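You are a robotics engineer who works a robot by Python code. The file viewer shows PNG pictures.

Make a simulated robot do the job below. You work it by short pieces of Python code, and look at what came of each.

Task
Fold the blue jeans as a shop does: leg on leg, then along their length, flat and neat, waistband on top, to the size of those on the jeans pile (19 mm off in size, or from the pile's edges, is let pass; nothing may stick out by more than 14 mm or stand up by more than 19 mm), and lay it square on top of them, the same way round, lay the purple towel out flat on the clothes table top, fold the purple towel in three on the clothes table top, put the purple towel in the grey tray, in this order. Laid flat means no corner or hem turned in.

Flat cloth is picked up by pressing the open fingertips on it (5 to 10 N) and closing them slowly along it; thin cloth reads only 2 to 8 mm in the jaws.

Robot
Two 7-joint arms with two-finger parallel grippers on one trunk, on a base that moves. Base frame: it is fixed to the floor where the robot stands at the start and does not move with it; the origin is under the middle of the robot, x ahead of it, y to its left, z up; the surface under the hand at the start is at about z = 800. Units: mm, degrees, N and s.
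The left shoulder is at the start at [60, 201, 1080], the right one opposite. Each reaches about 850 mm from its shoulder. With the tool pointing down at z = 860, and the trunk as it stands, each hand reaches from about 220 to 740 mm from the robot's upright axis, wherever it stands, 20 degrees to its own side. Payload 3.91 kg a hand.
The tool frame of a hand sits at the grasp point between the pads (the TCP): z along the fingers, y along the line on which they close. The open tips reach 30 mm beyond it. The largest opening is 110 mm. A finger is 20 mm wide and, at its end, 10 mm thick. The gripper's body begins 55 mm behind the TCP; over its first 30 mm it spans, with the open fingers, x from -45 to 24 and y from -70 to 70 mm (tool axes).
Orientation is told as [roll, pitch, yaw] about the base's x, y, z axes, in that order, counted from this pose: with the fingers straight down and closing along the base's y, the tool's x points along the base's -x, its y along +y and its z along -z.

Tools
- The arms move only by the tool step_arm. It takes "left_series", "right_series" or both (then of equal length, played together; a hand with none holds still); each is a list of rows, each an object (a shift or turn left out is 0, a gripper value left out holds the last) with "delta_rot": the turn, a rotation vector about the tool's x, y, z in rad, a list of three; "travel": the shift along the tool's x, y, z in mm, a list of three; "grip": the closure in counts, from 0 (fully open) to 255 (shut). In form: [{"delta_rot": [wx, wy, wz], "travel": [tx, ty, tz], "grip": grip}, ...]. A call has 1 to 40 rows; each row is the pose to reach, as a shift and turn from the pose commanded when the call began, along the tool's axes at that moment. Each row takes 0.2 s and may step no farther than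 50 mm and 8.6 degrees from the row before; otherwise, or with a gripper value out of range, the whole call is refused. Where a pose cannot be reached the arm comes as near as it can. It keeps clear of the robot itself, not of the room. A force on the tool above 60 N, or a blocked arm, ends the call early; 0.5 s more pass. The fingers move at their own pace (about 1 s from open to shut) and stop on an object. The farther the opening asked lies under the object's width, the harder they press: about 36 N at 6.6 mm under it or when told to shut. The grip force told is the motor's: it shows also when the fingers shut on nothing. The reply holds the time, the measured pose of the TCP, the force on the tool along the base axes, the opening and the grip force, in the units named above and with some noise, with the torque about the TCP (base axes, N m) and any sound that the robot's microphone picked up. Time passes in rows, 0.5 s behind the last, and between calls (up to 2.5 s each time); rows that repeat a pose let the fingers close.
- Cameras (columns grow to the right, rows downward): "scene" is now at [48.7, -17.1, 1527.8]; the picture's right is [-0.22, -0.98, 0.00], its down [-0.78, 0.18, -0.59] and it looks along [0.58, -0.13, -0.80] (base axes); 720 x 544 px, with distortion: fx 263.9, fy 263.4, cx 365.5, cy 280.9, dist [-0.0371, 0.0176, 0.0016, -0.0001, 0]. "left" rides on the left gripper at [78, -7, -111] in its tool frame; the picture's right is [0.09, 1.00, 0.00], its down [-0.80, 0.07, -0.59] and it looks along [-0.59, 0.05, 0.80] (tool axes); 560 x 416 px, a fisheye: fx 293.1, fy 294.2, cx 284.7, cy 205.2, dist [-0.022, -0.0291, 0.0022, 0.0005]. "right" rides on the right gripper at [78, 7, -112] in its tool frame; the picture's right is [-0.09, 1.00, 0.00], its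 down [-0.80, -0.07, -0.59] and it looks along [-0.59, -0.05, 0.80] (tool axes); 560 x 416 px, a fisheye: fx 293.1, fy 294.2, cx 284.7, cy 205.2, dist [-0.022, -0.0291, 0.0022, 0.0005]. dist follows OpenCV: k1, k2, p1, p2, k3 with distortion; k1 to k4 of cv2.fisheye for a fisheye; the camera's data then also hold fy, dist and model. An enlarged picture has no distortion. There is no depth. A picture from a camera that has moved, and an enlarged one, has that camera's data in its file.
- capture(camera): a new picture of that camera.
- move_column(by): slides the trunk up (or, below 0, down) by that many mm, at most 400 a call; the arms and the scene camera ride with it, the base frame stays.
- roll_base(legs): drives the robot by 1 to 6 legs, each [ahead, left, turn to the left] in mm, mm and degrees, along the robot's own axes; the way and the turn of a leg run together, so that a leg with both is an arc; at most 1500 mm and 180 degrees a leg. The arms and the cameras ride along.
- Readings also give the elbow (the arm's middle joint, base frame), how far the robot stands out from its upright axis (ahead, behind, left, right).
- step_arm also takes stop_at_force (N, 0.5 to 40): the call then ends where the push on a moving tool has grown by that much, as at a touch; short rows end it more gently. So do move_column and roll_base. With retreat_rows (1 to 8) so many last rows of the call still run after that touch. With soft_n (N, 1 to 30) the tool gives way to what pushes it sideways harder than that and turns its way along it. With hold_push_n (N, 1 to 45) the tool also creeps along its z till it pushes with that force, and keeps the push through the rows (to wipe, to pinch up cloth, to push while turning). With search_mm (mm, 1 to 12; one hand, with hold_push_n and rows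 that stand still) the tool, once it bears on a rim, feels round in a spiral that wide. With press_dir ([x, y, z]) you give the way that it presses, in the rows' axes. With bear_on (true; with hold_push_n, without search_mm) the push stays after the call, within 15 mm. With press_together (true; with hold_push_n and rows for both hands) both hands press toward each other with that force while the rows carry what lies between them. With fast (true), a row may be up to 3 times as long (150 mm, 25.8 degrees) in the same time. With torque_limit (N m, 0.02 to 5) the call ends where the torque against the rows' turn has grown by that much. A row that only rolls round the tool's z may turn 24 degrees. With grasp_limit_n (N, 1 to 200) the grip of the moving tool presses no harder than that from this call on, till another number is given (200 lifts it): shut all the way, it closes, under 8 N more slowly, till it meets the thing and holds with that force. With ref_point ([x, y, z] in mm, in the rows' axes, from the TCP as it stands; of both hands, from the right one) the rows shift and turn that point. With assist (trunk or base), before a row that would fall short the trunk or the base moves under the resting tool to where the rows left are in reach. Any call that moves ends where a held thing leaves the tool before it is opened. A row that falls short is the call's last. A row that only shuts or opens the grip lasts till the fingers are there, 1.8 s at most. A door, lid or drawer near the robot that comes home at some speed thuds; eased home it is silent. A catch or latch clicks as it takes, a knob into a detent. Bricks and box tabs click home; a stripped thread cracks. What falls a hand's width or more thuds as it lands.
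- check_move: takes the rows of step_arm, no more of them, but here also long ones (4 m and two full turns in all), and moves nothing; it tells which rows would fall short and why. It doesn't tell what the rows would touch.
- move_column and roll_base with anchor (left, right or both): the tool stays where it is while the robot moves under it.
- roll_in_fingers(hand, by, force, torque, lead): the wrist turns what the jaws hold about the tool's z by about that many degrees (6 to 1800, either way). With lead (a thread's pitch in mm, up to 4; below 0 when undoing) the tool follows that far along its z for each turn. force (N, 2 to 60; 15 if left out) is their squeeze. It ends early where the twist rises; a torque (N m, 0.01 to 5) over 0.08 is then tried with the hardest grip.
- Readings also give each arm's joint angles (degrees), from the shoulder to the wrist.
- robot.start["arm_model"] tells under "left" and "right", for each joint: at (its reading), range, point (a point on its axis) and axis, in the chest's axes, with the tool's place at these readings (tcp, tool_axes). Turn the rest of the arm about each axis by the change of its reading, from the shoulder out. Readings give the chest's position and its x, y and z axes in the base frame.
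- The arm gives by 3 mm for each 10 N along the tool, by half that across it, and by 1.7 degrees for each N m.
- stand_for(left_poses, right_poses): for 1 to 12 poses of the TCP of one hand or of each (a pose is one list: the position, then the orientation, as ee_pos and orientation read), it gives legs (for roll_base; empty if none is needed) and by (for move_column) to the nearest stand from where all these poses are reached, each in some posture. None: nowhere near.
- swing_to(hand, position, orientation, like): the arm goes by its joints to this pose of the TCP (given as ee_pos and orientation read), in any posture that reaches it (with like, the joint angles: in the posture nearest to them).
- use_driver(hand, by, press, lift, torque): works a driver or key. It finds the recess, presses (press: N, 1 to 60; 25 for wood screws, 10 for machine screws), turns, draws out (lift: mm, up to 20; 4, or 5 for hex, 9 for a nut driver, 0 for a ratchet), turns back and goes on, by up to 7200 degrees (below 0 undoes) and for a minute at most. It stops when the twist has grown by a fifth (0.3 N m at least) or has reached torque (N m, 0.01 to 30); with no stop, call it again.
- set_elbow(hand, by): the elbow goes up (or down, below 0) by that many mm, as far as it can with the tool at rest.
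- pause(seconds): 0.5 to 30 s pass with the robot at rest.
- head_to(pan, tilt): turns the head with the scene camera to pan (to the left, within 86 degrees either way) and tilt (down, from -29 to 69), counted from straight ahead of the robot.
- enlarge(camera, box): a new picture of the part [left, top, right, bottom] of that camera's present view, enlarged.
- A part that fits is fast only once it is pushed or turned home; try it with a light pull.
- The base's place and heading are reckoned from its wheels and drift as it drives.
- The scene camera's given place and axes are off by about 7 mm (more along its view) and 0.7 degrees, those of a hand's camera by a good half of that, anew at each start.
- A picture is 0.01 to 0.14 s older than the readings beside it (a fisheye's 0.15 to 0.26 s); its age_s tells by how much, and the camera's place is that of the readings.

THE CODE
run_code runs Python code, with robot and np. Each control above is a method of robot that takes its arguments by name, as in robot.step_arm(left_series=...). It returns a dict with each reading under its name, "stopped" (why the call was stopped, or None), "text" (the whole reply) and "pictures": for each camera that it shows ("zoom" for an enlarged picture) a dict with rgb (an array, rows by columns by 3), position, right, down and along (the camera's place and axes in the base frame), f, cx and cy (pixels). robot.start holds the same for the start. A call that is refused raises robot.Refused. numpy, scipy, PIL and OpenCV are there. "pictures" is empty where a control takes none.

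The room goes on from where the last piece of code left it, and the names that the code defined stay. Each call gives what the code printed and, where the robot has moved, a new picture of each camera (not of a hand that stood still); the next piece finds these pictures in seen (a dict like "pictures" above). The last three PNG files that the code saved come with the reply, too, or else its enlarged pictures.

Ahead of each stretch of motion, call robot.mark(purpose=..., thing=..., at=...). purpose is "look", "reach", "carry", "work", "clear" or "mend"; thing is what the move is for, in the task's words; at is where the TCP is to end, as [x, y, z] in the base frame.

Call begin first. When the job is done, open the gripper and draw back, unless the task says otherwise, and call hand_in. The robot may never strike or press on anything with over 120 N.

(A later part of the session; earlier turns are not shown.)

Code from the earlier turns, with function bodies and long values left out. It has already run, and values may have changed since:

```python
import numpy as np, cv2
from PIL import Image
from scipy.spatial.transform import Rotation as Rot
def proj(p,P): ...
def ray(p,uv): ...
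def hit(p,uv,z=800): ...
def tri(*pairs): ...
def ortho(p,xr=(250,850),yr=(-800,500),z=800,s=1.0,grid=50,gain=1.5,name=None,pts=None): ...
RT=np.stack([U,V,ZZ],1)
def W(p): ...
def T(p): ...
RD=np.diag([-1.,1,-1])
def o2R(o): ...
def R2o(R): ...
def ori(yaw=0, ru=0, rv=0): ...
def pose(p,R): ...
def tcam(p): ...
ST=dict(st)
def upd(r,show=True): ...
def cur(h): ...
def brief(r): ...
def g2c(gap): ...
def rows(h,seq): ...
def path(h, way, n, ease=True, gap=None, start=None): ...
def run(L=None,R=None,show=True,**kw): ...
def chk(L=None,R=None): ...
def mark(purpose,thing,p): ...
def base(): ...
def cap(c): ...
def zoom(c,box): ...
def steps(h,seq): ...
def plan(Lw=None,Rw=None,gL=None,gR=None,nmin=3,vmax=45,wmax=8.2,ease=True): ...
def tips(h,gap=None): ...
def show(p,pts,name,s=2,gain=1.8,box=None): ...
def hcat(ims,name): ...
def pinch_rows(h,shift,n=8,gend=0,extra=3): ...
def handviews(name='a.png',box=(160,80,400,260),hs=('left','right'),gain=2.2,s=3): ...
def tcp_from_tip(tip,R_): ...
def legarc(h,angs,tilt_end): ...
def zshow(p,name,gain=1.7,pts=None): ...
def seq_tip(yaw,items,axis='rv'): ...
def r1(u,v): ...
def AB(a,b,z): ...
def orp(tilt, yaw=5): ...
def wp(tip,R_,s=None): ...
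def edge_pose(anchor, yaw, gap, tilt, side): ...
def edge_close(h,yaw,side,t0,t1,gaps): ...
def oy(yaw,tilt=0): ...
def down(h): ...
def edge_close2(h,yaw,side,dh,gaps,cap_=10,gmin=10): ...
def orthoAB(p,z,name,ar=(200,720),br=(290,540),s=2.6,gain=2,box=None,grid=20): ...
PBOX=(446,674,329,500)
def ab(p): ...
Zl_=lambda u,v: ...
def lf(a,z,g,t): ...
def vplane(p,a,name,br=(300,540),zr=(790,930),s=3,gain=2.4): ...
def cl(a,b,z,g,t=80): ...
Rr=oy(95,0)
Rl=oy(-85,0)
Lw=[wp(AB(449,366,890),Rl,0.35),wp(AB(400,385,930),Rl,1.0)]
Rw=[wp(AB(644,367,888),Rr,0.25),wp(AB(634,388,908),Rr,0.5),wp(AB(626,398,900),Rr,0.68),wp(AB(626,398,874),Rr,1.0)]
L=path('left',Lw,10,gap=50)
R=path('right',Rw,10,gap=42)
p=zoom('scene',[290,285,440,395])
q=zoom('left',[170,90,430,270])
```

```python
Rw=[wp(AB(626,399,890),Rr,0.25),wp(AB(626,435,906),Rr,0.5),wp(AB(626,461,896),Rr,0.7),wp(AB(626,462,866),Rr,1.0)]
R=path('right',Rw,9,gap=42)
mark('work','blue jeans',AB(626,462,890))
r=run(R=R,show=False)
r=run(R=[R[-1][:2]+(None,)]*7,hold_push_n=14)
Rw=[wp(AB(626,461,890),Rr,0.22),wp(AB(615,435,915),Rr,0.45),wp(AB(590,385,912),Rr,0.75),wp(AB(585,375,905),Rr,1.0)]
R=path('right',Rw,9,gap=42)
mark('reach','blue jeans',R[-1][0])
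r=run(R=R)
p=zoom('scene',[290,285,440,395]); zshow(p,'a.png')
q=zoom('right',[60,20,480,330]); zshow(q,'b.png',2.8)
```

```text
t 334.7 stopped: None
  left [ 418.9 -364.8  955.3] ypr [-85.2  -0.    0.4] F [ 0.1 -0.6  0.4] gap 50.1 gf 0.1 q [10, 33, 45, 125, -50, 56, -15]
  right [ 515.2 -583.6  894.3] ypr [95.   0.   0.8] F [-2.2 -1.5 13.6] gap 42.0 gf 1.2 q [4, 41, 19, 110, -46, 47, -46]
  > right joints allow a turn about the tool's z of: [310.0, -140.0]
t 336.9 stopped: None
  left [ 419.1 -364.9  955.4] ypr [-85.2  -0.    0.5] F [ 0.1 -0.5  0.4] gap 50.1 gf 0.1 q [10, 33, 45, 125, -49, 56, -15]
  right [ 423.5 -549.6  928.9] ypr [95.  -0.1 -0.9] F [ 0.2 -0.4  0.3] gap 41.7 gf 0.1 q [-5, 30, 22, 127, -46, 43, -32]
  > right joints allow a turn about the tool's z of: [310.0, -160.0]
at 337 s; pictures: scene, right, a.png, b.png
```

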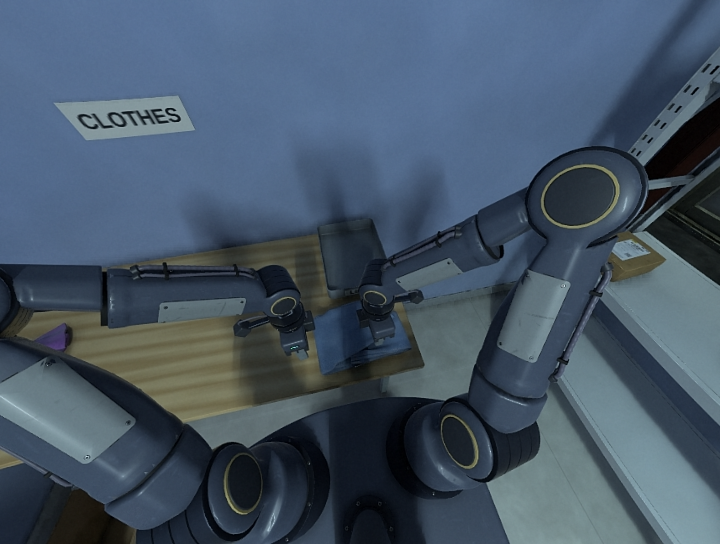

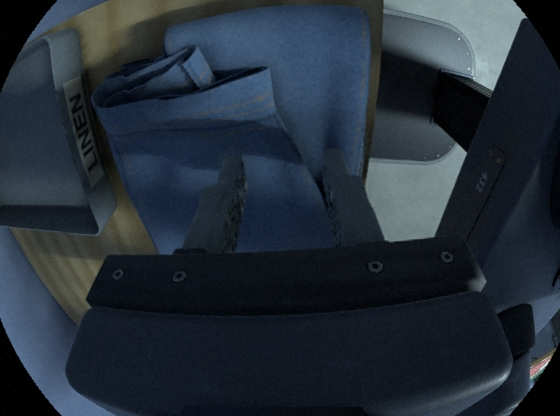

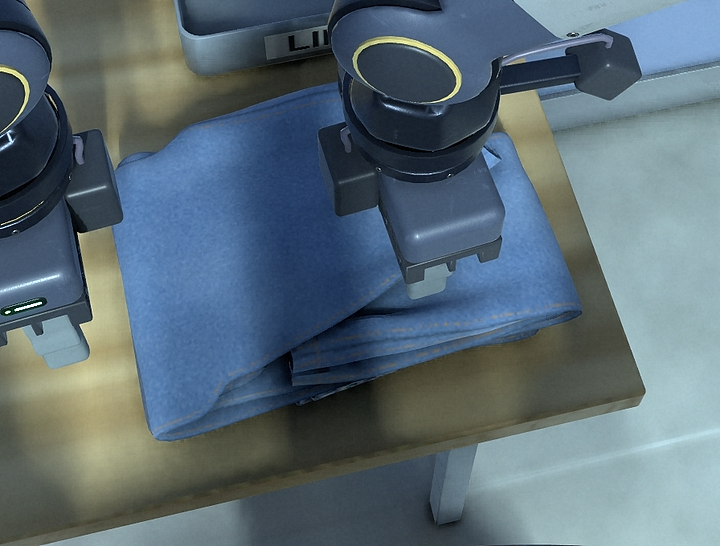

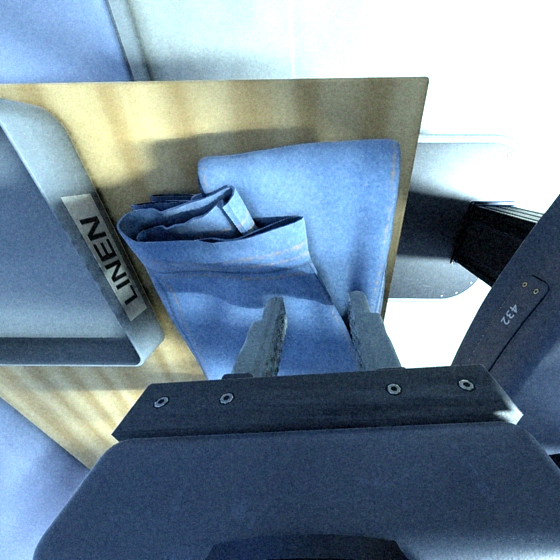

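```python
Rw=[wp(AB(574,368,893),Rr,0.4),wp(AB(573,368,868),Rr,1.0)]
R=path('right',Rw,4,gap=42)
mark('work','blue jeans',AB(573,368,894))
r=run(R=R,show=False)
r=run(R=[R[-1][:2]+(None,)]*6,hold_push_n=14)
Rs=RT@Rot.from_euler('z',5,degrees=True).as_matrix()@Rot.from_euler('zx',[90,48],degrees=True).as_matrix()@RD
print(np.round(RT.T@Rs,2))
Rw=[wp(AB(573,368,895),Rr,0.15),wp(AB(625,380,935),Rr,0.42),wp(AB(750,405,925),Rs,1.0)]
L,R=plan(Rw=Rw,gR=80,nmin=10); print(len(R)); chk(R=R)
pp,RR,_=R[-1]; print(ab(pp+(RT.T@RR)@np.array([78,7,-112])))
```

```text
t 339.6 stopped: None
  left [ 419.  -364.7  955.2] ypr [-85.2  -0.    0.4] F [ 0.2 -0.5  0.3] gap 50.1 gf 0.1 q [10, 33, 45, 125, -50, 56, -15]
  right [ 416.9 -538.4  894.6] ypr [95.1  0.2 -0.7] F [ 0.  -1.2 14. ] gap 41.7 gf 0.7 q [-9, 36, 17, 128, -52, 37, -24]
  > right joints allow a turn about the tool's z of: [300.0, -160.0]
[[ 0.06 -1.   -0.06]
 [-0.67 -0.09  0.74]
 [-0.74  0.   -0.67]]
18
every row is in reach
[907.7 398.  962.1]
at 340 s; pictures: scene, right
```

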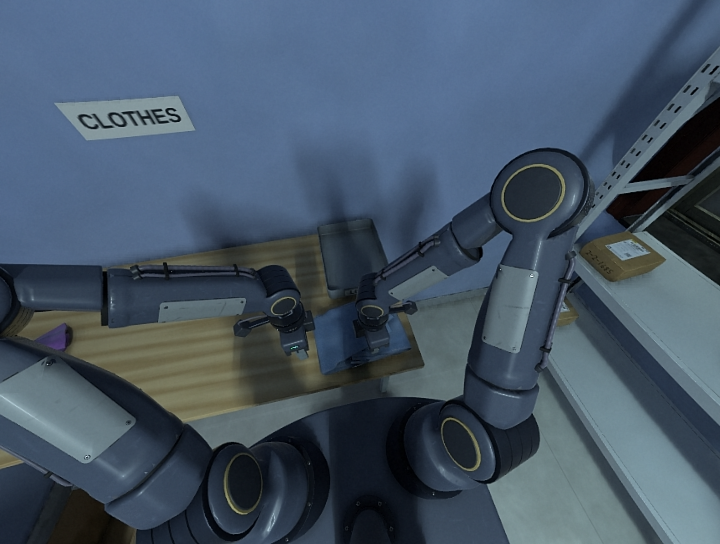

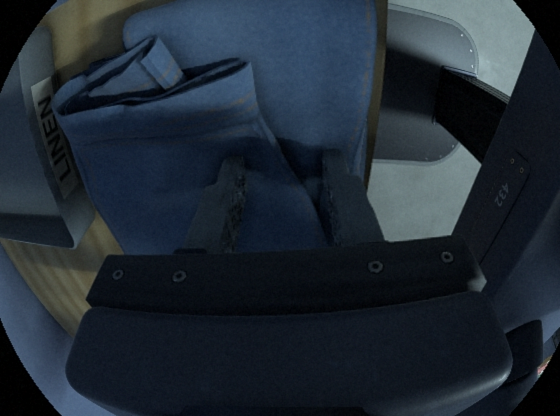

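```python
Rw=[wp(AB(573,368,895),Rr,0.15),wp(AB(630,380,932),Rr,0.42),wp(AB(745,408,898),Rs,1.0)]
L,R=plan(Rw=Rw,gR=lambda s:42+58*np.clip((s-0.2)/0.5,0,1),nmin=10)
mark('clear','blue jeans',R[-1][0])
r=run(R=R)
p=zoom('scene',[290,285,440,395]); orthoAB(p,872,'a.png',ar=(400,720),box=PBOX)
q=zoom('right',[160,60,400,240]); zshow(q,'b.png',2.4)
vplane(q,640,'c.png',s=4,gain=2.6,br=(310,530),zr=(795,925)); print(ab(q['position']))
```

```text
t 343.6 stopped: None
  left [ 419.1 -365.6  955.4] ypr [-85.2   0.1   0.4] F [ 0.1 -0.5  0.4] gap 50.1 gf 0.0 q [10, 33, 45, 125, -49, 56, -15]
  right [ 471.5 -730.4  913.4] ypr [96.9 47.8  5.8] F [ 0.3 -0.   0. ] gap 100.8 gf 0.1 q [59, 38, 33, 103, 3, 61, -124]
  > right joints allow a turn about the tool's z of: [350.0, -110.0]
[903.6 398.2 929.6]
at 344 s; pictures: scene, right, a.png, b.png, c.png
```

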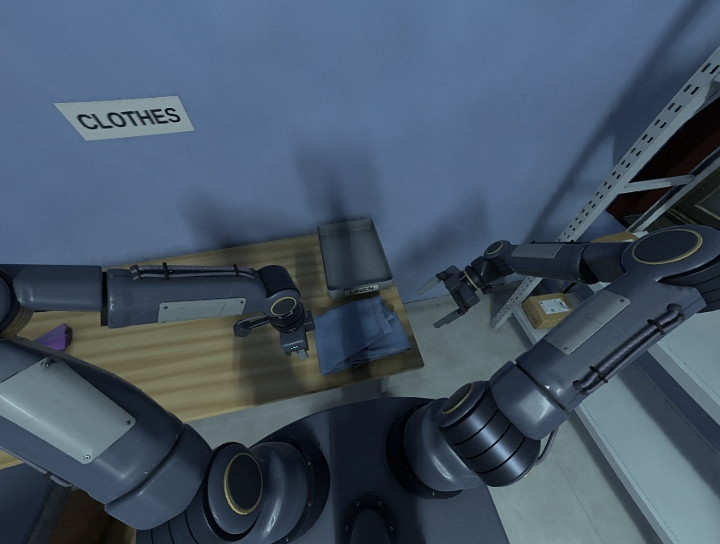

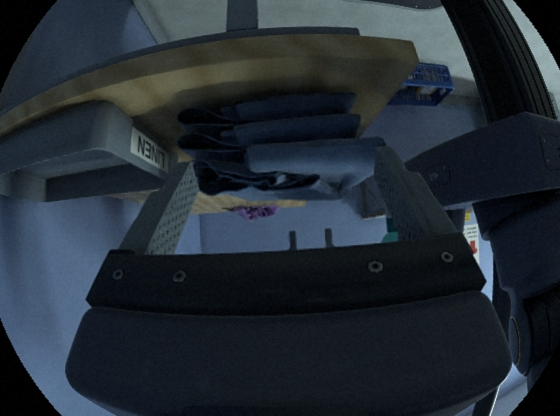

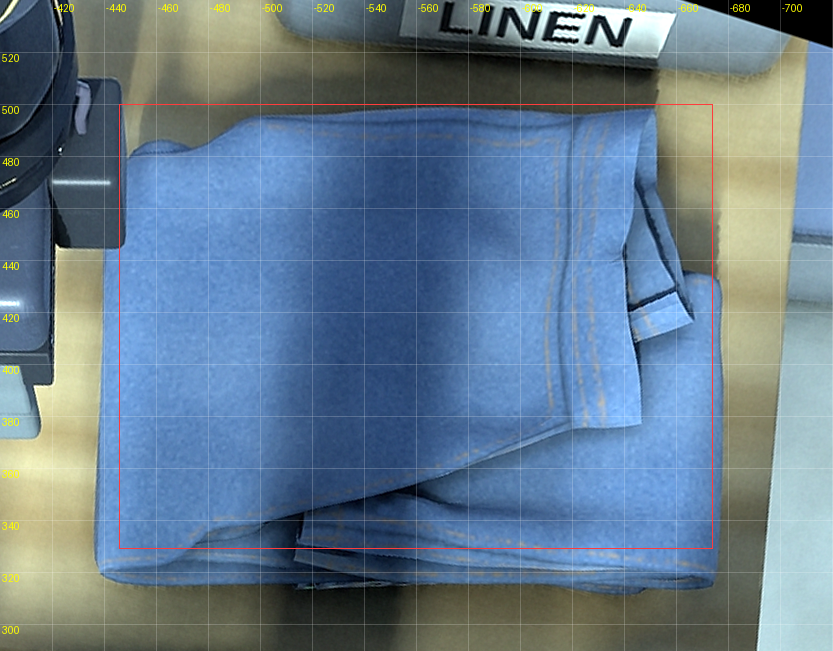

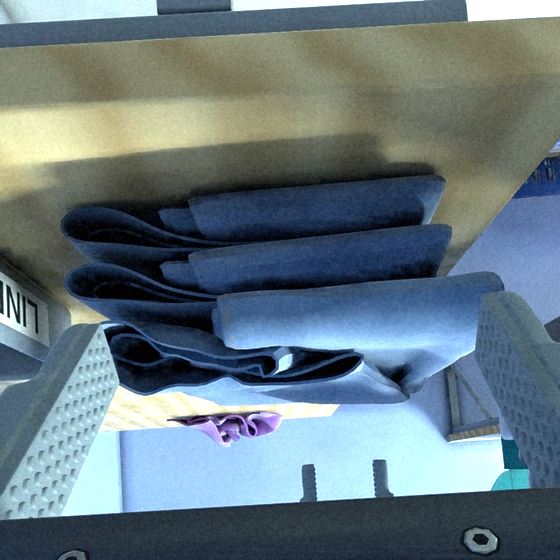

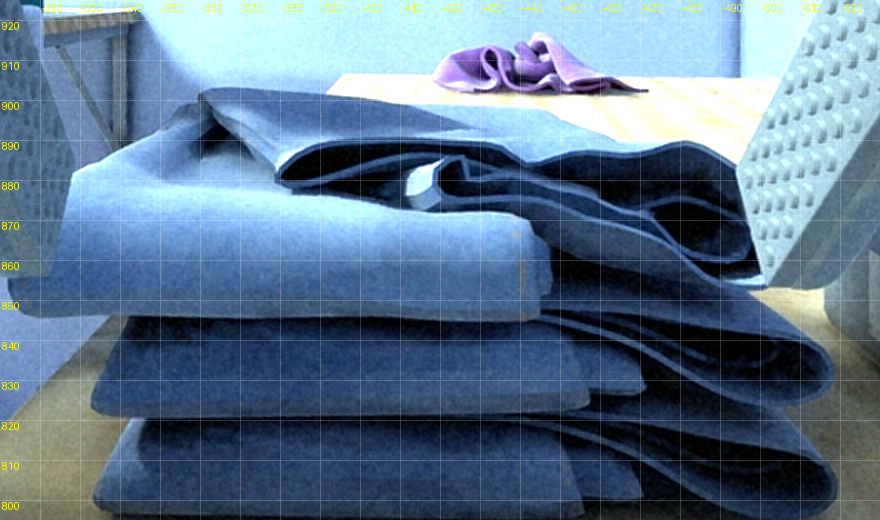

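```python
Lw=[wp(AB(425,330,915),Rl,0.45),wp(AB(440,303,885),Rl,0.75),wp(AB(441,303,848),Rl,1.0)]
Rw=[wp(AB(705,345,915),Rot.from_matrix(Rr).__mul__(Rot.from_rotvec(0.3*Rot.from_matrix(Rr.T@Rs).as_rotvec())).as_matrix(),0.5),wp(AB(660,300,885),Rr,0.82),wp(AB(655,300,848),Rr,1.0)]
L,R=plan(Lw,Rw,gL=10,gR=10,nmin=10); print(len(L)); chk(L,R)
print(L[-1][0],R[-1][0]); print({k:v for k,v in ST.items() if 'out' in k or 'chest' in k})
```

```text
14
every row is in reach
[ 340.28267607 -412.91367181  878.        ] [ 355.94542093 -626.36080443  878.        ]
{'stands out': [450.0, 290.0, 400.0, 530.0], 'chest position': [13.2, -461.7, 1079.5], 'chest axes': [[0.9847, -0.1744, -0.0016], [0.1744, 0.9847, 0.0007], [0.0015, -0.001, 1.0]], "left joints allow a turn about the tool's z of": [170.0, -290.0], "right joints allow a turn about the tool's z of": [350.0, -110.0]}
at 344 s; pictures: scene
```

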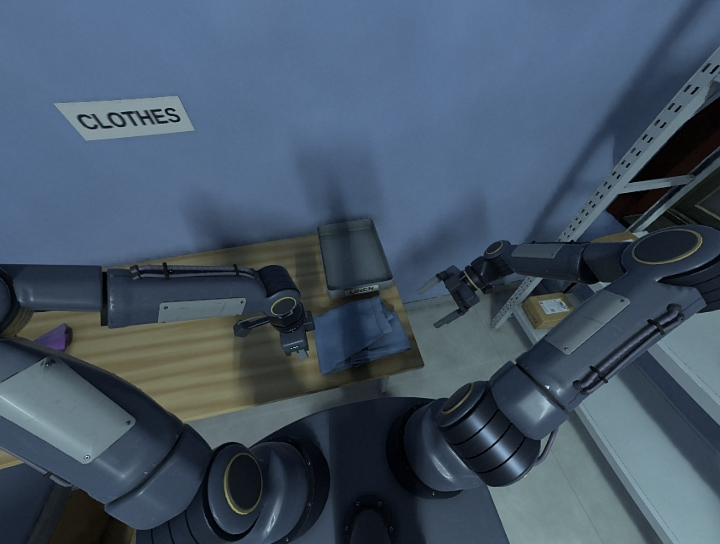

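```python
eL=lambda a,b,z: edge_pose(AB(a,b,z),-85,110,15,1)
Lw=[eL(425,308,895)+(0.5,),eL(441,311,872)+(0.8,),eL(441,315,848)+(1.0,)]
Rw=[wp(AB(712,335,905),(Rot.from_matrix(Rr)*Rot.from_rotvec(0.3*Rot.from_matrix(Rr.T@Rs).as_rotvec())).as_matrix(),0.5),wp(AB(666,294,878),Rr,0.82),wp(AB(661,297,848),Rr,1.0)]
L,R=plan(Lw,Rw,gL=110,gR=8,nmin=12); print(len(L)); chk(L,R); print(L[-1][0])
mark('reach','blue jeans',R[-1][0])
r=run(L,R)
p=zoom('scene',[290,285,440,395]); zshow(p,'a.png')
ql=zoom('left',[130,60,430,285]); qr=zoom('right',[130,60,430,285]); hcat([show(ql,None,None,1,2.4),show(qr,None,None,1,2.8)],'b.png')
```

```text
14
every row is in reach
[ 412.89579754 -406.56084685  862.74272731]
t 346.9 stopped: stopped in row 12 (left hand): the force on the tool passed its limit at 65 N (the readings are from after the stop); the commanded pose is now the measured one
  left [ 411.7 -403.2  899.3] ypr [-83.7  -0.4  10.3] F [1.2 1.  5.1] gap 107.0 gf 0.8 q [4, 48, 39, 119, -50, 56, -11]
  right [ 351.8 -636.1  901. ] ypr [94.9  0.1  0. ] F [ 0.4 -0.   0. ] gap 7.6 gf 0.1 q [10, 20, 19, 144, -56, 32, -35]
  > left joints allow a turn about the tool's z of: [180.0, -280.0]
  > right joints allow a turn about the tool's z of: [330.0, -150.0]
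  > stops so far: 1, the hardest at 65 N
  > stopped in row 12 (left hand): the force on the tool passed its limit at 65 N (the readings are from after the stop); the commanded pose is now the measured one
at 347 s; hardest force stop 65 N; pictures: scene, right, left, a.png, b.png
```

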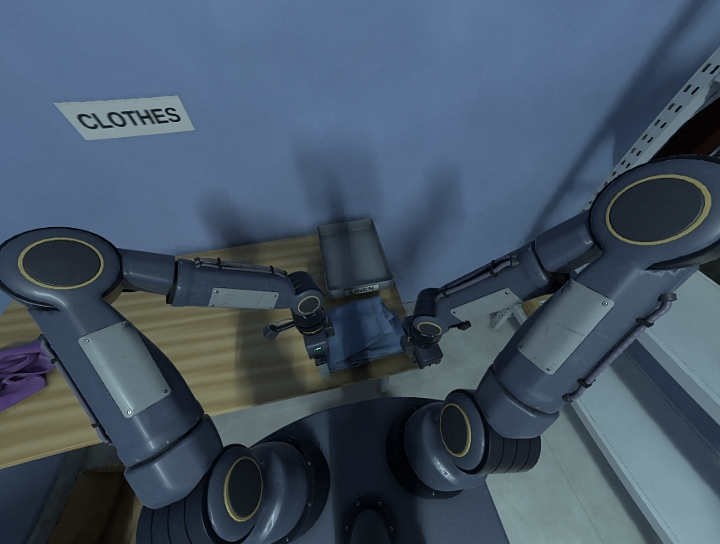

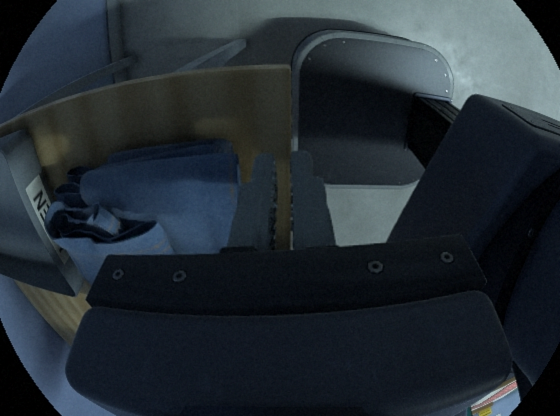

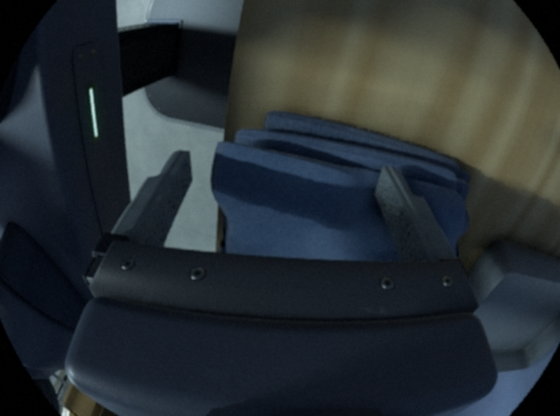

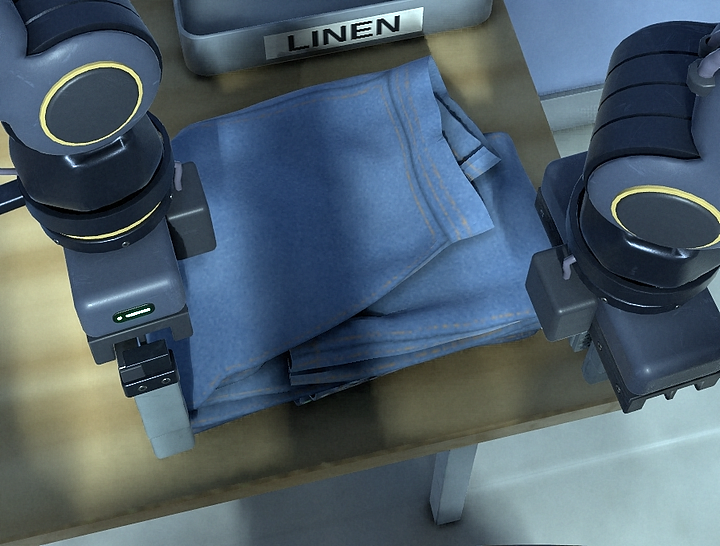

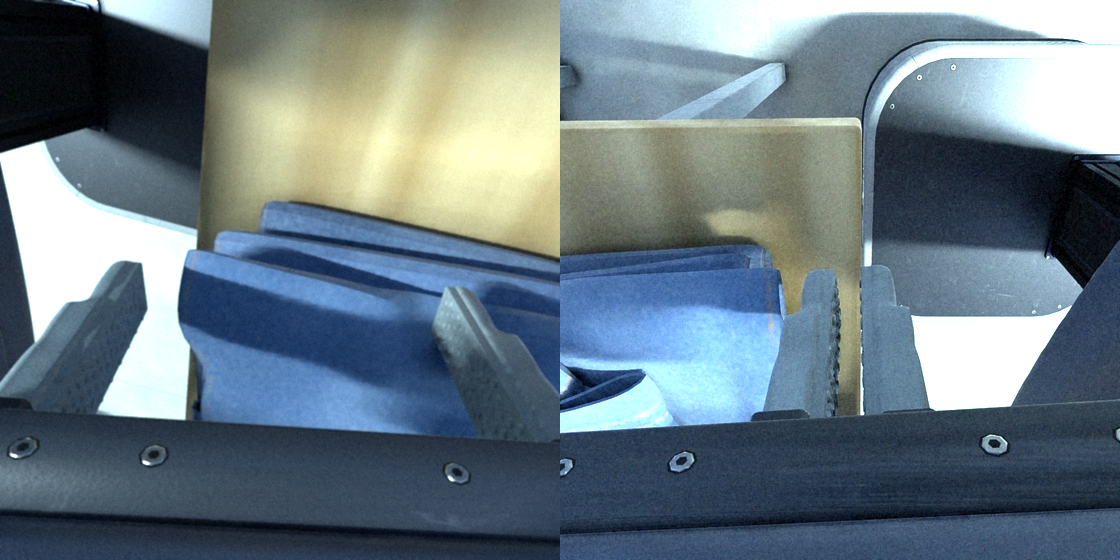

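```python
def tipsof(p,R_,g):
    Rt=RT.T@R_
    return [np.round(ab(p+Rt@np.array([0,s*g/2,30])),0) for s in(-1,1)]
eL=lambda a,b,z: edge_pose(AB(a,b,z),-85,107,-15,1)
print(tipsof(*cur('left'),107))
e0=edge_pose(AB(439,311,880),-85,107,3,1)
Lw=[e0+(0.25,),eL(441,312,860)+(0.75,),eL(441,315,848)+(1.0,)]
Rw=[wp(AB(661,297,848),Rr)]
L,R=plan(Lw,Rw,gL=None,gR=None,nmin=6); print(len(L)); chk(L,R)
for s in L: print(tipsof(s[0],s[1],107))
ql=cap('left'); orthoAB(ql,858,'a.png',ar=(380,560),br=(290,530),s=3.2,gain=2.4,grid=10); print(ab(ql['position']))
qr=cap('right'); orthoAB(qr,858,'b.png',ar=(560,740),br=(290,530),s=3.2,gain=2.8,grid=10); print(ab(qr['position']))
```

```text
[array([439., 317., 879.]), array([436., 422., 860.])]
8
every row is in reach
[array([439., 316., 880.]), array([437., 421., 863.])]
[array([439., 313., 881.]), array([438., 419., 870.])]
[array([439., 311., 878.]), array([439., 418., 876.])]
[array([440., 309., 871.]), array([440., 416., 882.])]
[array([441., 311., 862.]), array([441., 415., 887.])]
[array([441., 313., 856.]), array([441., 416., 884.])]
[array([441., 314., 851.]), array([441., 417., 878.])]
[array([441., 315., 848.]), array([441., 418., 876.])]
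[ 359.6  386.6 1010.8]
[ 742.5  287.3 1012.1]
at 347 s; pictures: scene, a.png, b.png
```

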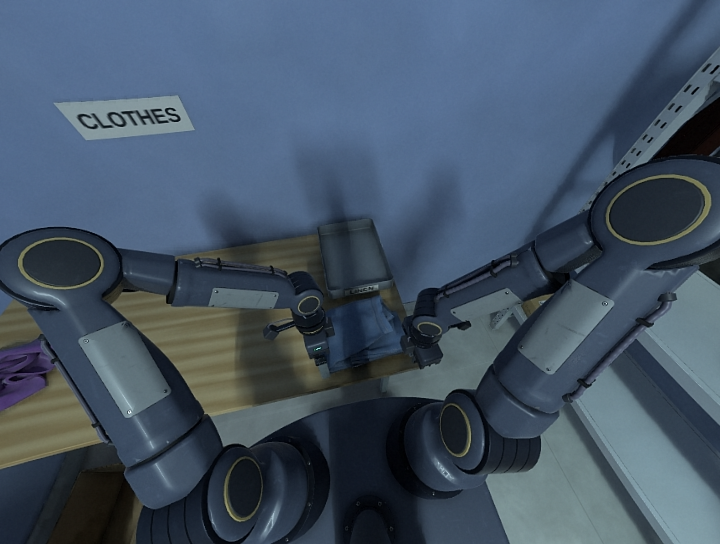

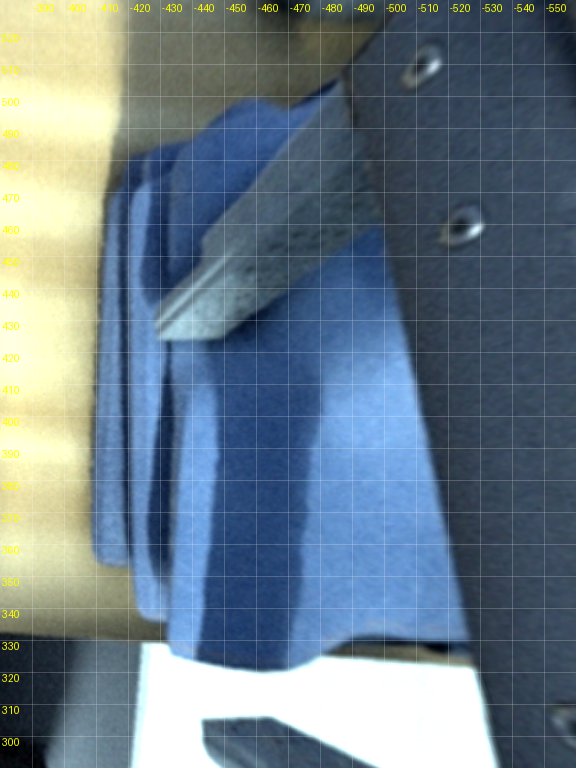

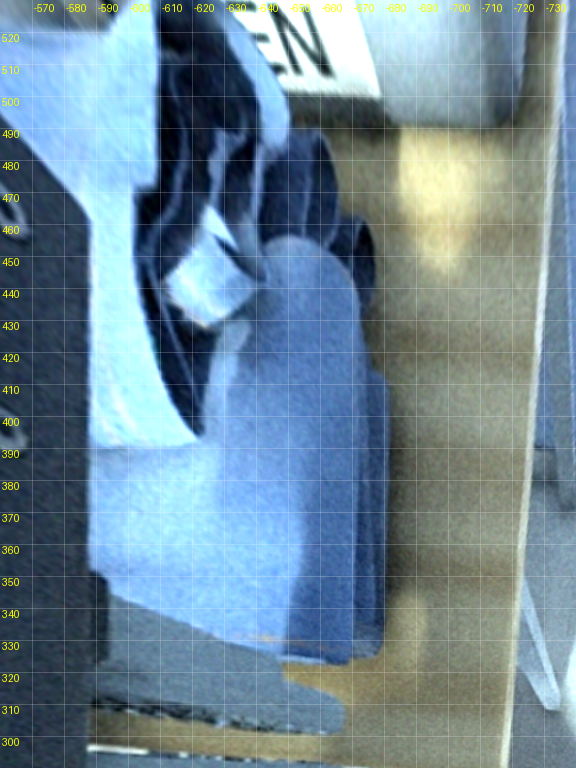

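```python
Lw=[e0+(0.18,),eL(441,312,860)+(0.5,),eL(441,315,849)+(0.7,),eL(441,328,849)+(1.0,)]
Rw=[wp(AB(662,297,860),Rr,0.45),wp(AB(660,303,849),Rr,0.7),wp(AB(660,319,849),Rr,1.0)]
L,R=plan(Lw,Rw,nmin=14); chk(L,R)
mark('work','blue jeans',R[-1][0])
r=run(L,R)
p=zoom('scene',[290,285,440,395]); orthoAB(p,872,'a.png',ar=(400,720),box=PBOX)
ql=cap('left'); orthoAB(ql,858,'b.png',ar=(380,560),br=(290,530),s=3.2,gain=2.4,grid=10); print(ab(ql['position']))
qr=cap('right'); orthoAB(qr,858,'c.png',ar=(560,740),br=(290,530),s=3.2,gain=2.8,grid=10); print(ab(qr['position']))
hcat([Image.open('b.png').copy(),Image.open('c.png').copy()],'b.png')
```

```text
every row is in reach
t 350.3 stopped: None
  left [ 407.2 -406.4  892.2] ypr [-85.1   1.1 -13.8] F [-0.2 -0.4  0.4] gap 107.0 gf 0.0 q [-12, 43, 28, 133, -82, 44, 25]
  right [ 374.9 -629.6  878.8] ypr [94.8  0.1  0.1] F [-0.8 -0.3  0.4] gap 7.6 gf 0.1 q [7, 28, 15, 140, -63, 30, -28]
  > left joints allow a turn about the tool's z of: [190.0, -150.0]
  > right joints allow a turn about the tool's z of: [330.0, -150.0]
  > stops so far: 1, the hardest at 65 N
[361.6 337.3 998.1]
[738.1 311.1 989.9]
at 350 s; pictures: scene, right, left, a.png, c.png, b.png
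```

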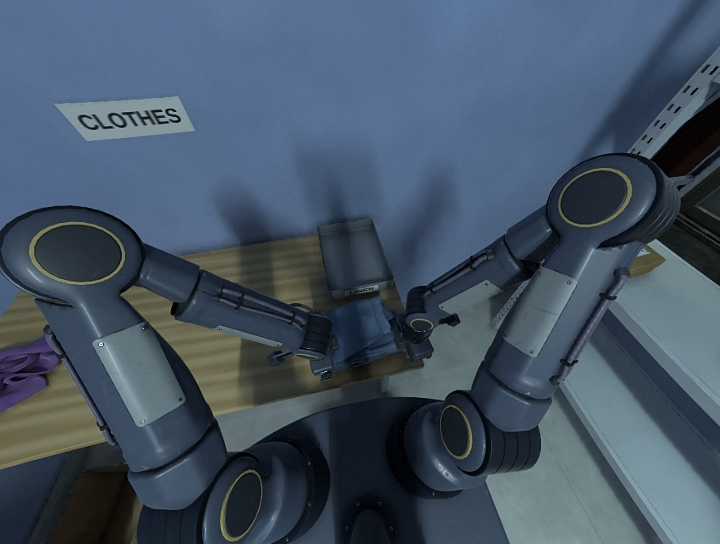

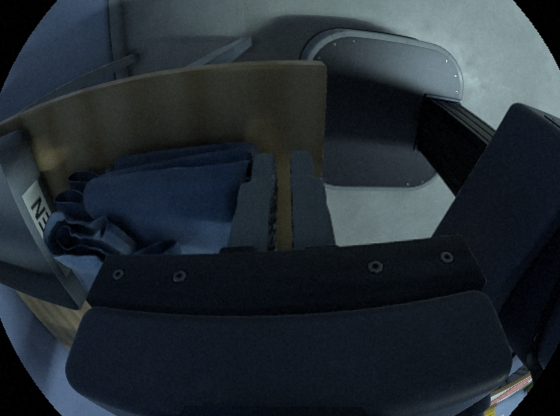

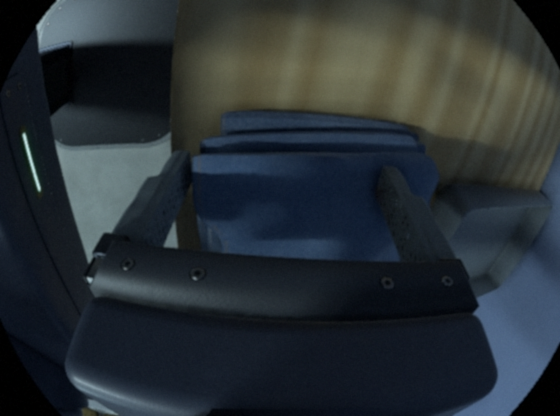

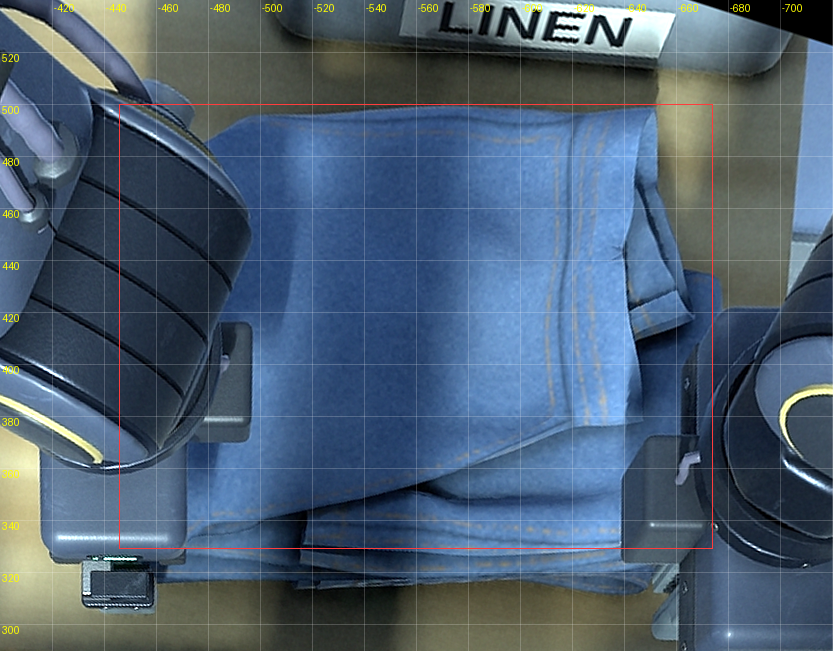

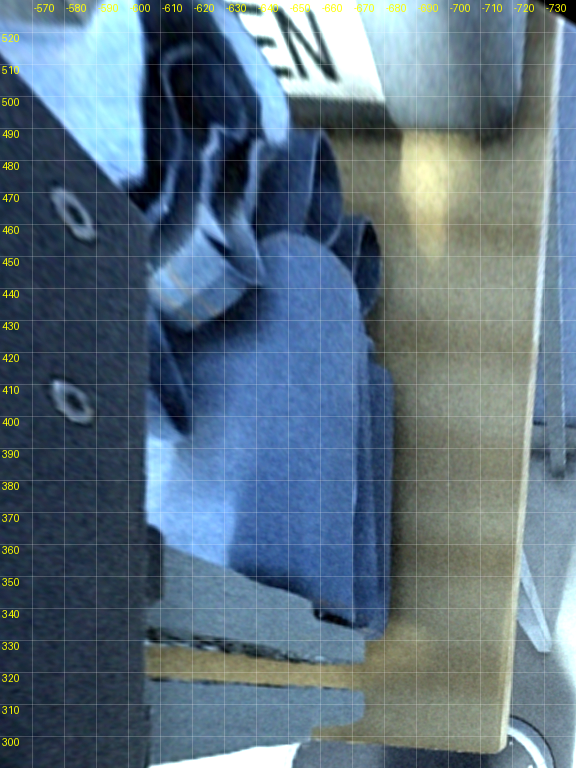

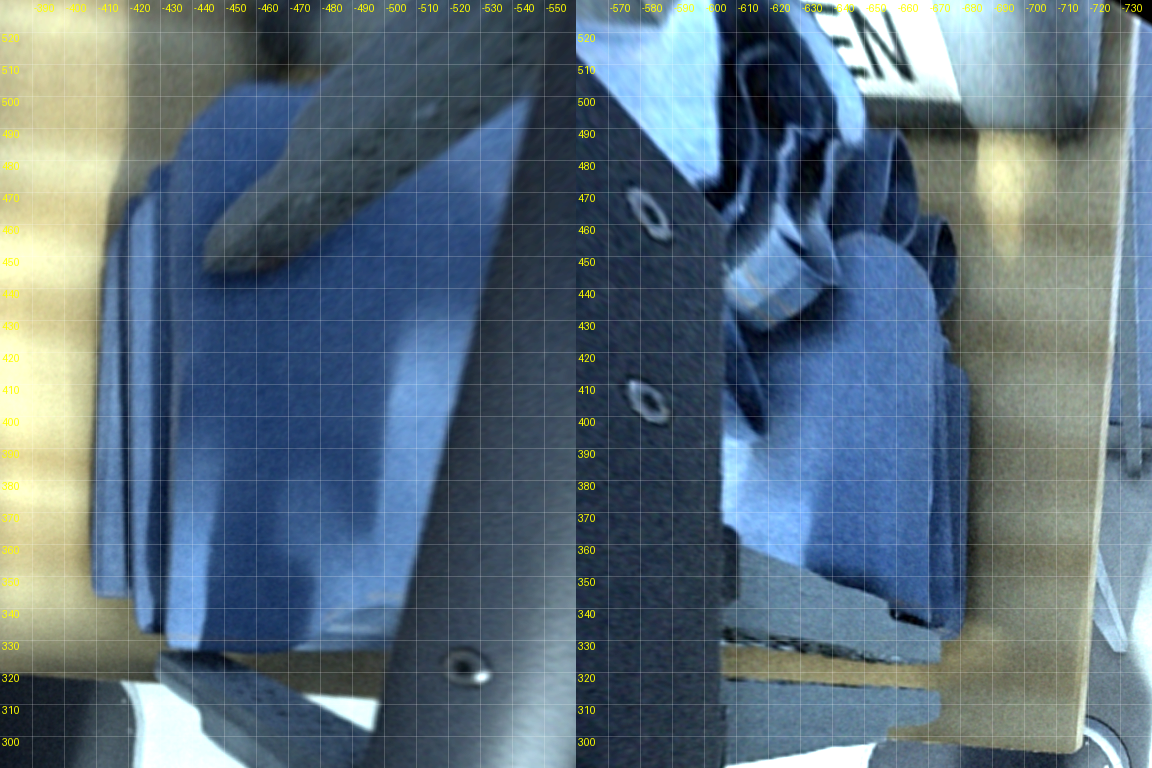

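```python
Lw=[eL(441,316,851)+(0.2,),eL(442,312,885)+(0.45,),wp(AB(495,372,915),Rl,0.85),wp(AB(505,374,908),Rl,1.0)]
Rw=[wp(AB(661,304,851),Rr,0.22),wp(AB(670,300,885),Rr,0.5),wp(AB(735,350,930),Rr,1.0)]
L,R=plan(Lw,Rw,gL=lambda s:107-65*np.clip((s-0.45)/0.4,0,1),gR=lambda s:8+34*np.clip((s-0.5)/0.4,0,1),nmin=12); chk(L,R)
print([tipsof(s[0],s[1],s[2])[1][2] for s in L],[tipsof(s[0],s[1],s[2])[0][2] for s in L])
mark('reach','blue jeans',L[-1][0])
r=run(L,R)
p=zoom('scene',[290,285,440,395]); zshow(p,'a.png'); orthoAB(p,872,'b.png',ar=(400,720),box=PBOX)
qr=cap('right'); orthoAB(qr,858,'c.png',ar=(560,740),br=(290,530),s=3.2,gain=2.8,grid=10); print(ab(qr['position']))
```

```text
every row is in reach
[np.float64(876.0), np.float64(876.0), np.float64(878.0), np.float64(881.0), np.float64(901.0), np.float64(913.0), np.float64(915.0), np.float64(916.0), np.float64(915.0), np.float64(913.0), np.float64(910.0), np.float64(908.0)] [np.float64(850.0), np.float64(850.0), np.float64(850.0), np.float64(853.0), np.float64(873.0), np.float64(891.0), np.float64(904.0), np.float64(912.0), np.float64(915.0), np.float64(913.0), np.float64(910.0), np.float64(908.0)]
t 353.7 stopped: None
  left [ 416.8 -469.9  938.4] ypr [-85.1   0.5  -0.2] F [-0.1 -0.6  0.1] gap 41.7 gf 0.0 q [-11, 46, 38, 115, -52, 57, 0]
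  right [ 412.9 -700.9  960.5] ypr [95.4 -0.2 -0.2] F [0.1 0.  0. ] gap 42.0 gf 0.0 q [23, 10, 21, 130, -35, 45, -71]
  > left joints allow a turn about the tool's z of: [180.0, -270.0]
  > right joints allow a turn about the tool's z of: [250.0, -130.0]
  > stops so far: 1, the hardest at 65 N
[ 811.9  343.1 1071.9]
at 354 s; pictures: scene, right, left, a.png, b.png, c.png
```

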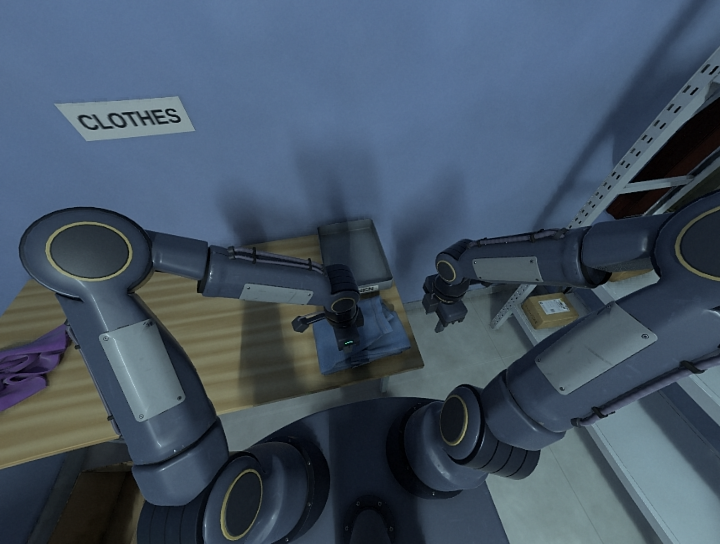

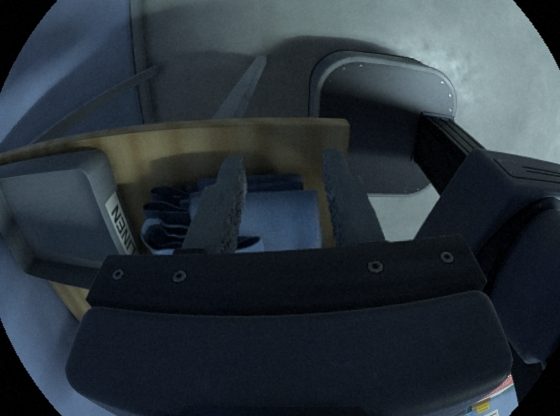

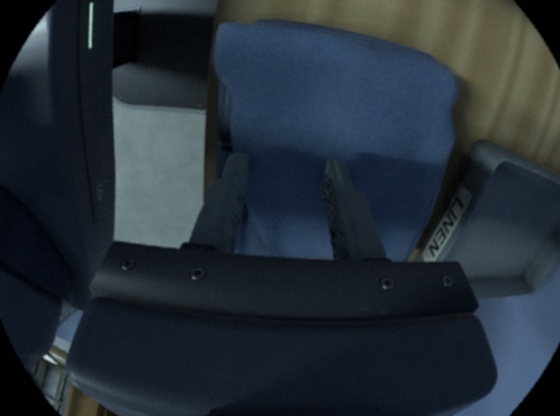

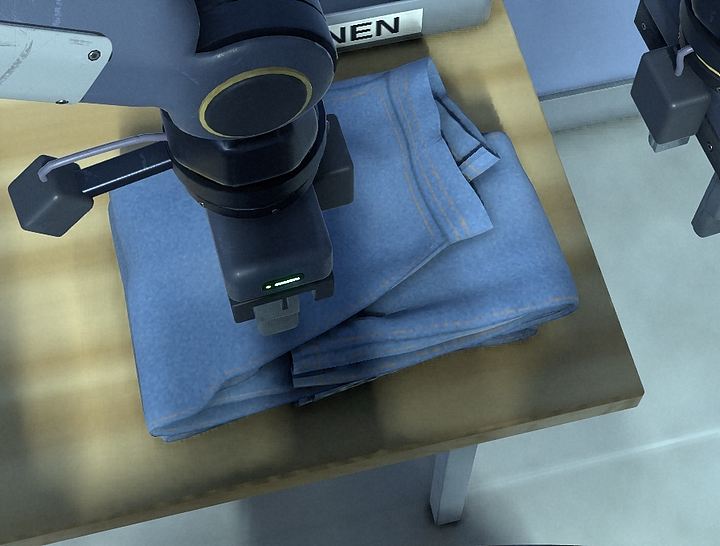

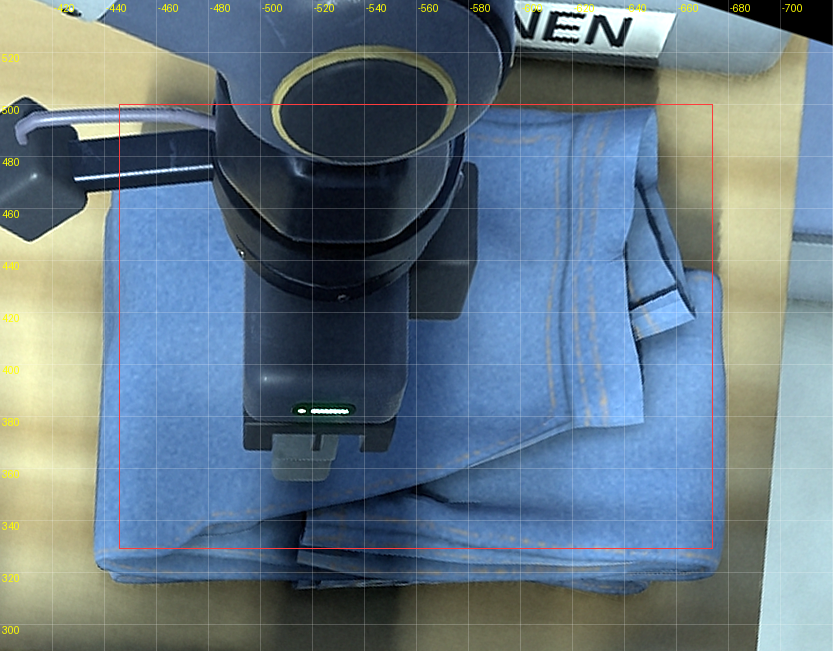

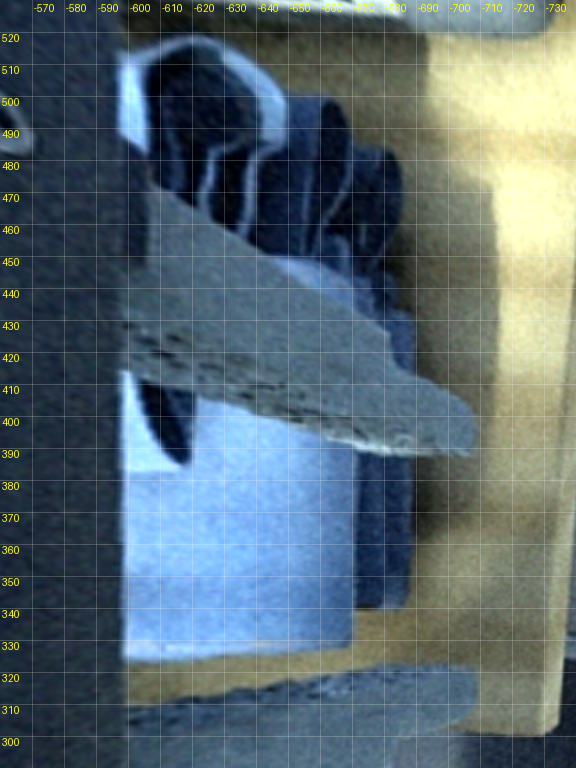

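```python
mark('work','blue jeans',AB(505,374,896))
L=path('left',[wp(AB(506,373,870),Rl)],4,gap=None)
r=run(L,show=False)
r=run([L[-1][:2]+(None,)]*6,hold_push_n=15)
L=path('left',[wp(AB(507,374,890),Rl,0.3),wp(AB(525,381,902),Rl,0.55),wp(AB(536,384,893),Rl,0.72),wp(AB(536,384,870),Rl,1.0)],8,gap=None)
mark('work','blue jeans',AB(536,384,896))
r=run(L,show=False)
r=run([L[-1][:2]+(None,)]*6,hold_push_n=15)
```

```text
t 356.3 stopped: None
  left [ 415.4 -471.8  895.7] ypr [-85.   -0.6  -0.2] F [-0.5  2.1 13.6] gap 41.2 gf 0.0 q [-11, 51, 34, 117, -59, 51, 4]
  right [ 412.8 -700.6  960.5] ypr [95.4 -0.2 -0.2] F [ 0.2 -0.1  0.1] gap 42.0 gf 0.0 q [23, 10, 21, 130, -35, 45, -71]
  > left joints allow a turn about the tool's z of: [180.0, -270.0]
  > stops so far: 1, the hardest at 65 N
t 359.6 stopped: None
  left [ 429.5 -500.4  896. ] ypr [-84.9   0.   -0.2] F [-1.9  1.3 15.2] gap 41.4 gf 0.0 q [-15, 55, 34, 110, -57, 53, 3]
  right [ 412.9 -700.8  960.4] ypr [95.4 -0.2 -0.2] F [ 0.  -0.1  0. ] gap 42.0 gf 0.0 q [23, 10, 21, 130, -35, 45, -71]
  > left joints allow a turn about the tool's z of: [180.0, -270.0]
  > stops so far: 1, the hardest at 65 N
at 360 s; pictures: scene, left
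```

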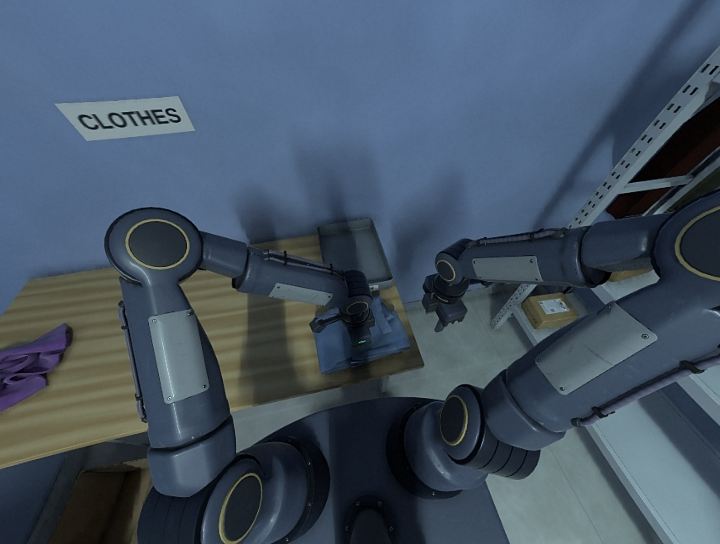

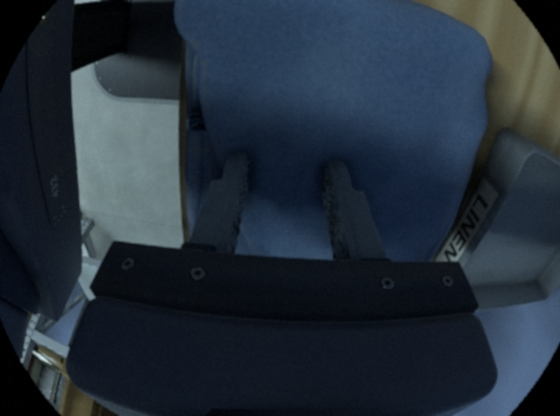

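```python
Rsl=RT@Rot.from_euler('z',5,degrees=True).as_matrix()@Rot.from_euler('zx',[-90,-45],degrees=True).as_matrix()@RD
Lw=[wp(AB(536,384,897),Rl,0.15),wp(AB(480,395,932),Rl,0.42),wp(AB(345,415,900),Rsl,1.0)]
L,R=plan(Lw,gL=lambda s:42+63*np.clip((s-0.2)/0.5,0,1),nmin=10); chk(L); print(len(L),[tipsof(s[0],s[1],s[2])[0] for s in L[::2]])
pp,RR,_=L[-1]; print(ab(pp+(RT.T@RR)@np.array([78,-7,-111])))
```

```text
every row is in reach
16 [array([536., 363., 871.]), array([536., 363., 885.]), array([531., 363., 907.]), array([486., 361., 932.]), array([443., 355., 931.]), array([400., 356., 925.]), array([368., 360., 913.]), array([351., 362., 903.])]
[190.1 408.  944.5]
at 360 s; pictures: scene
```

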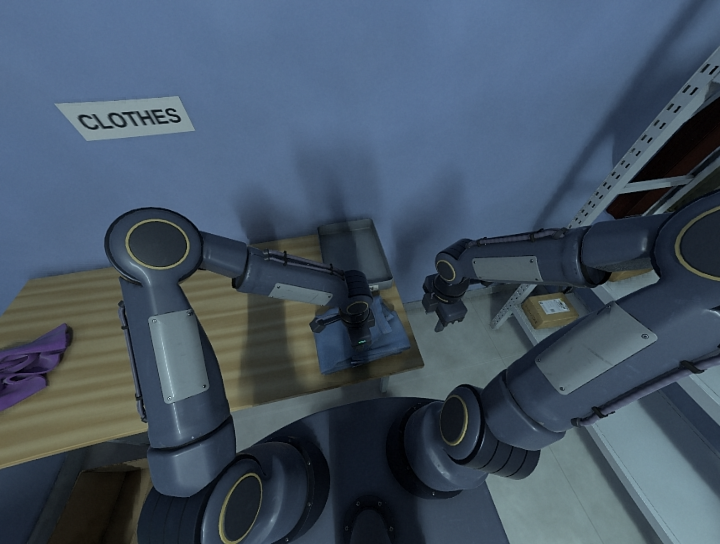

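```python
Lw=[wp(AB(536,384,897),Rl,0.15),wp(AB(480,395,930),Rl,0.42),wp(AB(345,415,880),Rsl,1.0)]
L,R=plan(Lw,gL=lambda s:42+63*np.clip((s-0.2)/0.5,0,1),nmin=10)
mark('clear','blue jeans',L[-1][0])
r=run(L)
p=zoom('scene',[290,285,440,395]); orthoAB(p,872,'a.png',ar=(400,720),box=PBOX)
q=zoom('left',[160,60,400,240]); print(ab(q['position']))
vplane(q,440,'b.png',s=4,gain=2.4,br=(310,530),zr=(795,925)); zshow(p,'c.png')
```

```text
t 363.3 stopped: None
  left [ 442.  -285.5  895.4] ypr [-83.1 -44.9  -4.9] F [-0.2  0.5  1.8] gap 104.7 gf 0.1 q [72, 53, 62, 125, -37, 35, -74]
  right [ 413.  -699.7  961.3] ypr [95.4 -0.3 -0.2] F [ 0.2 -0.1  0.1] gap 42.0 gf 0.2 q [23, 10, 21, 130, -35, 45, -71]
  > left joints allow a turn about the tool's z of: [130.0, -330.0]
  > stops so far: 1, the hardest at 65 N
[188.3 409.1 918. ]
at 363 s; pictures: scene, left, a.png, b.png, c.png
```

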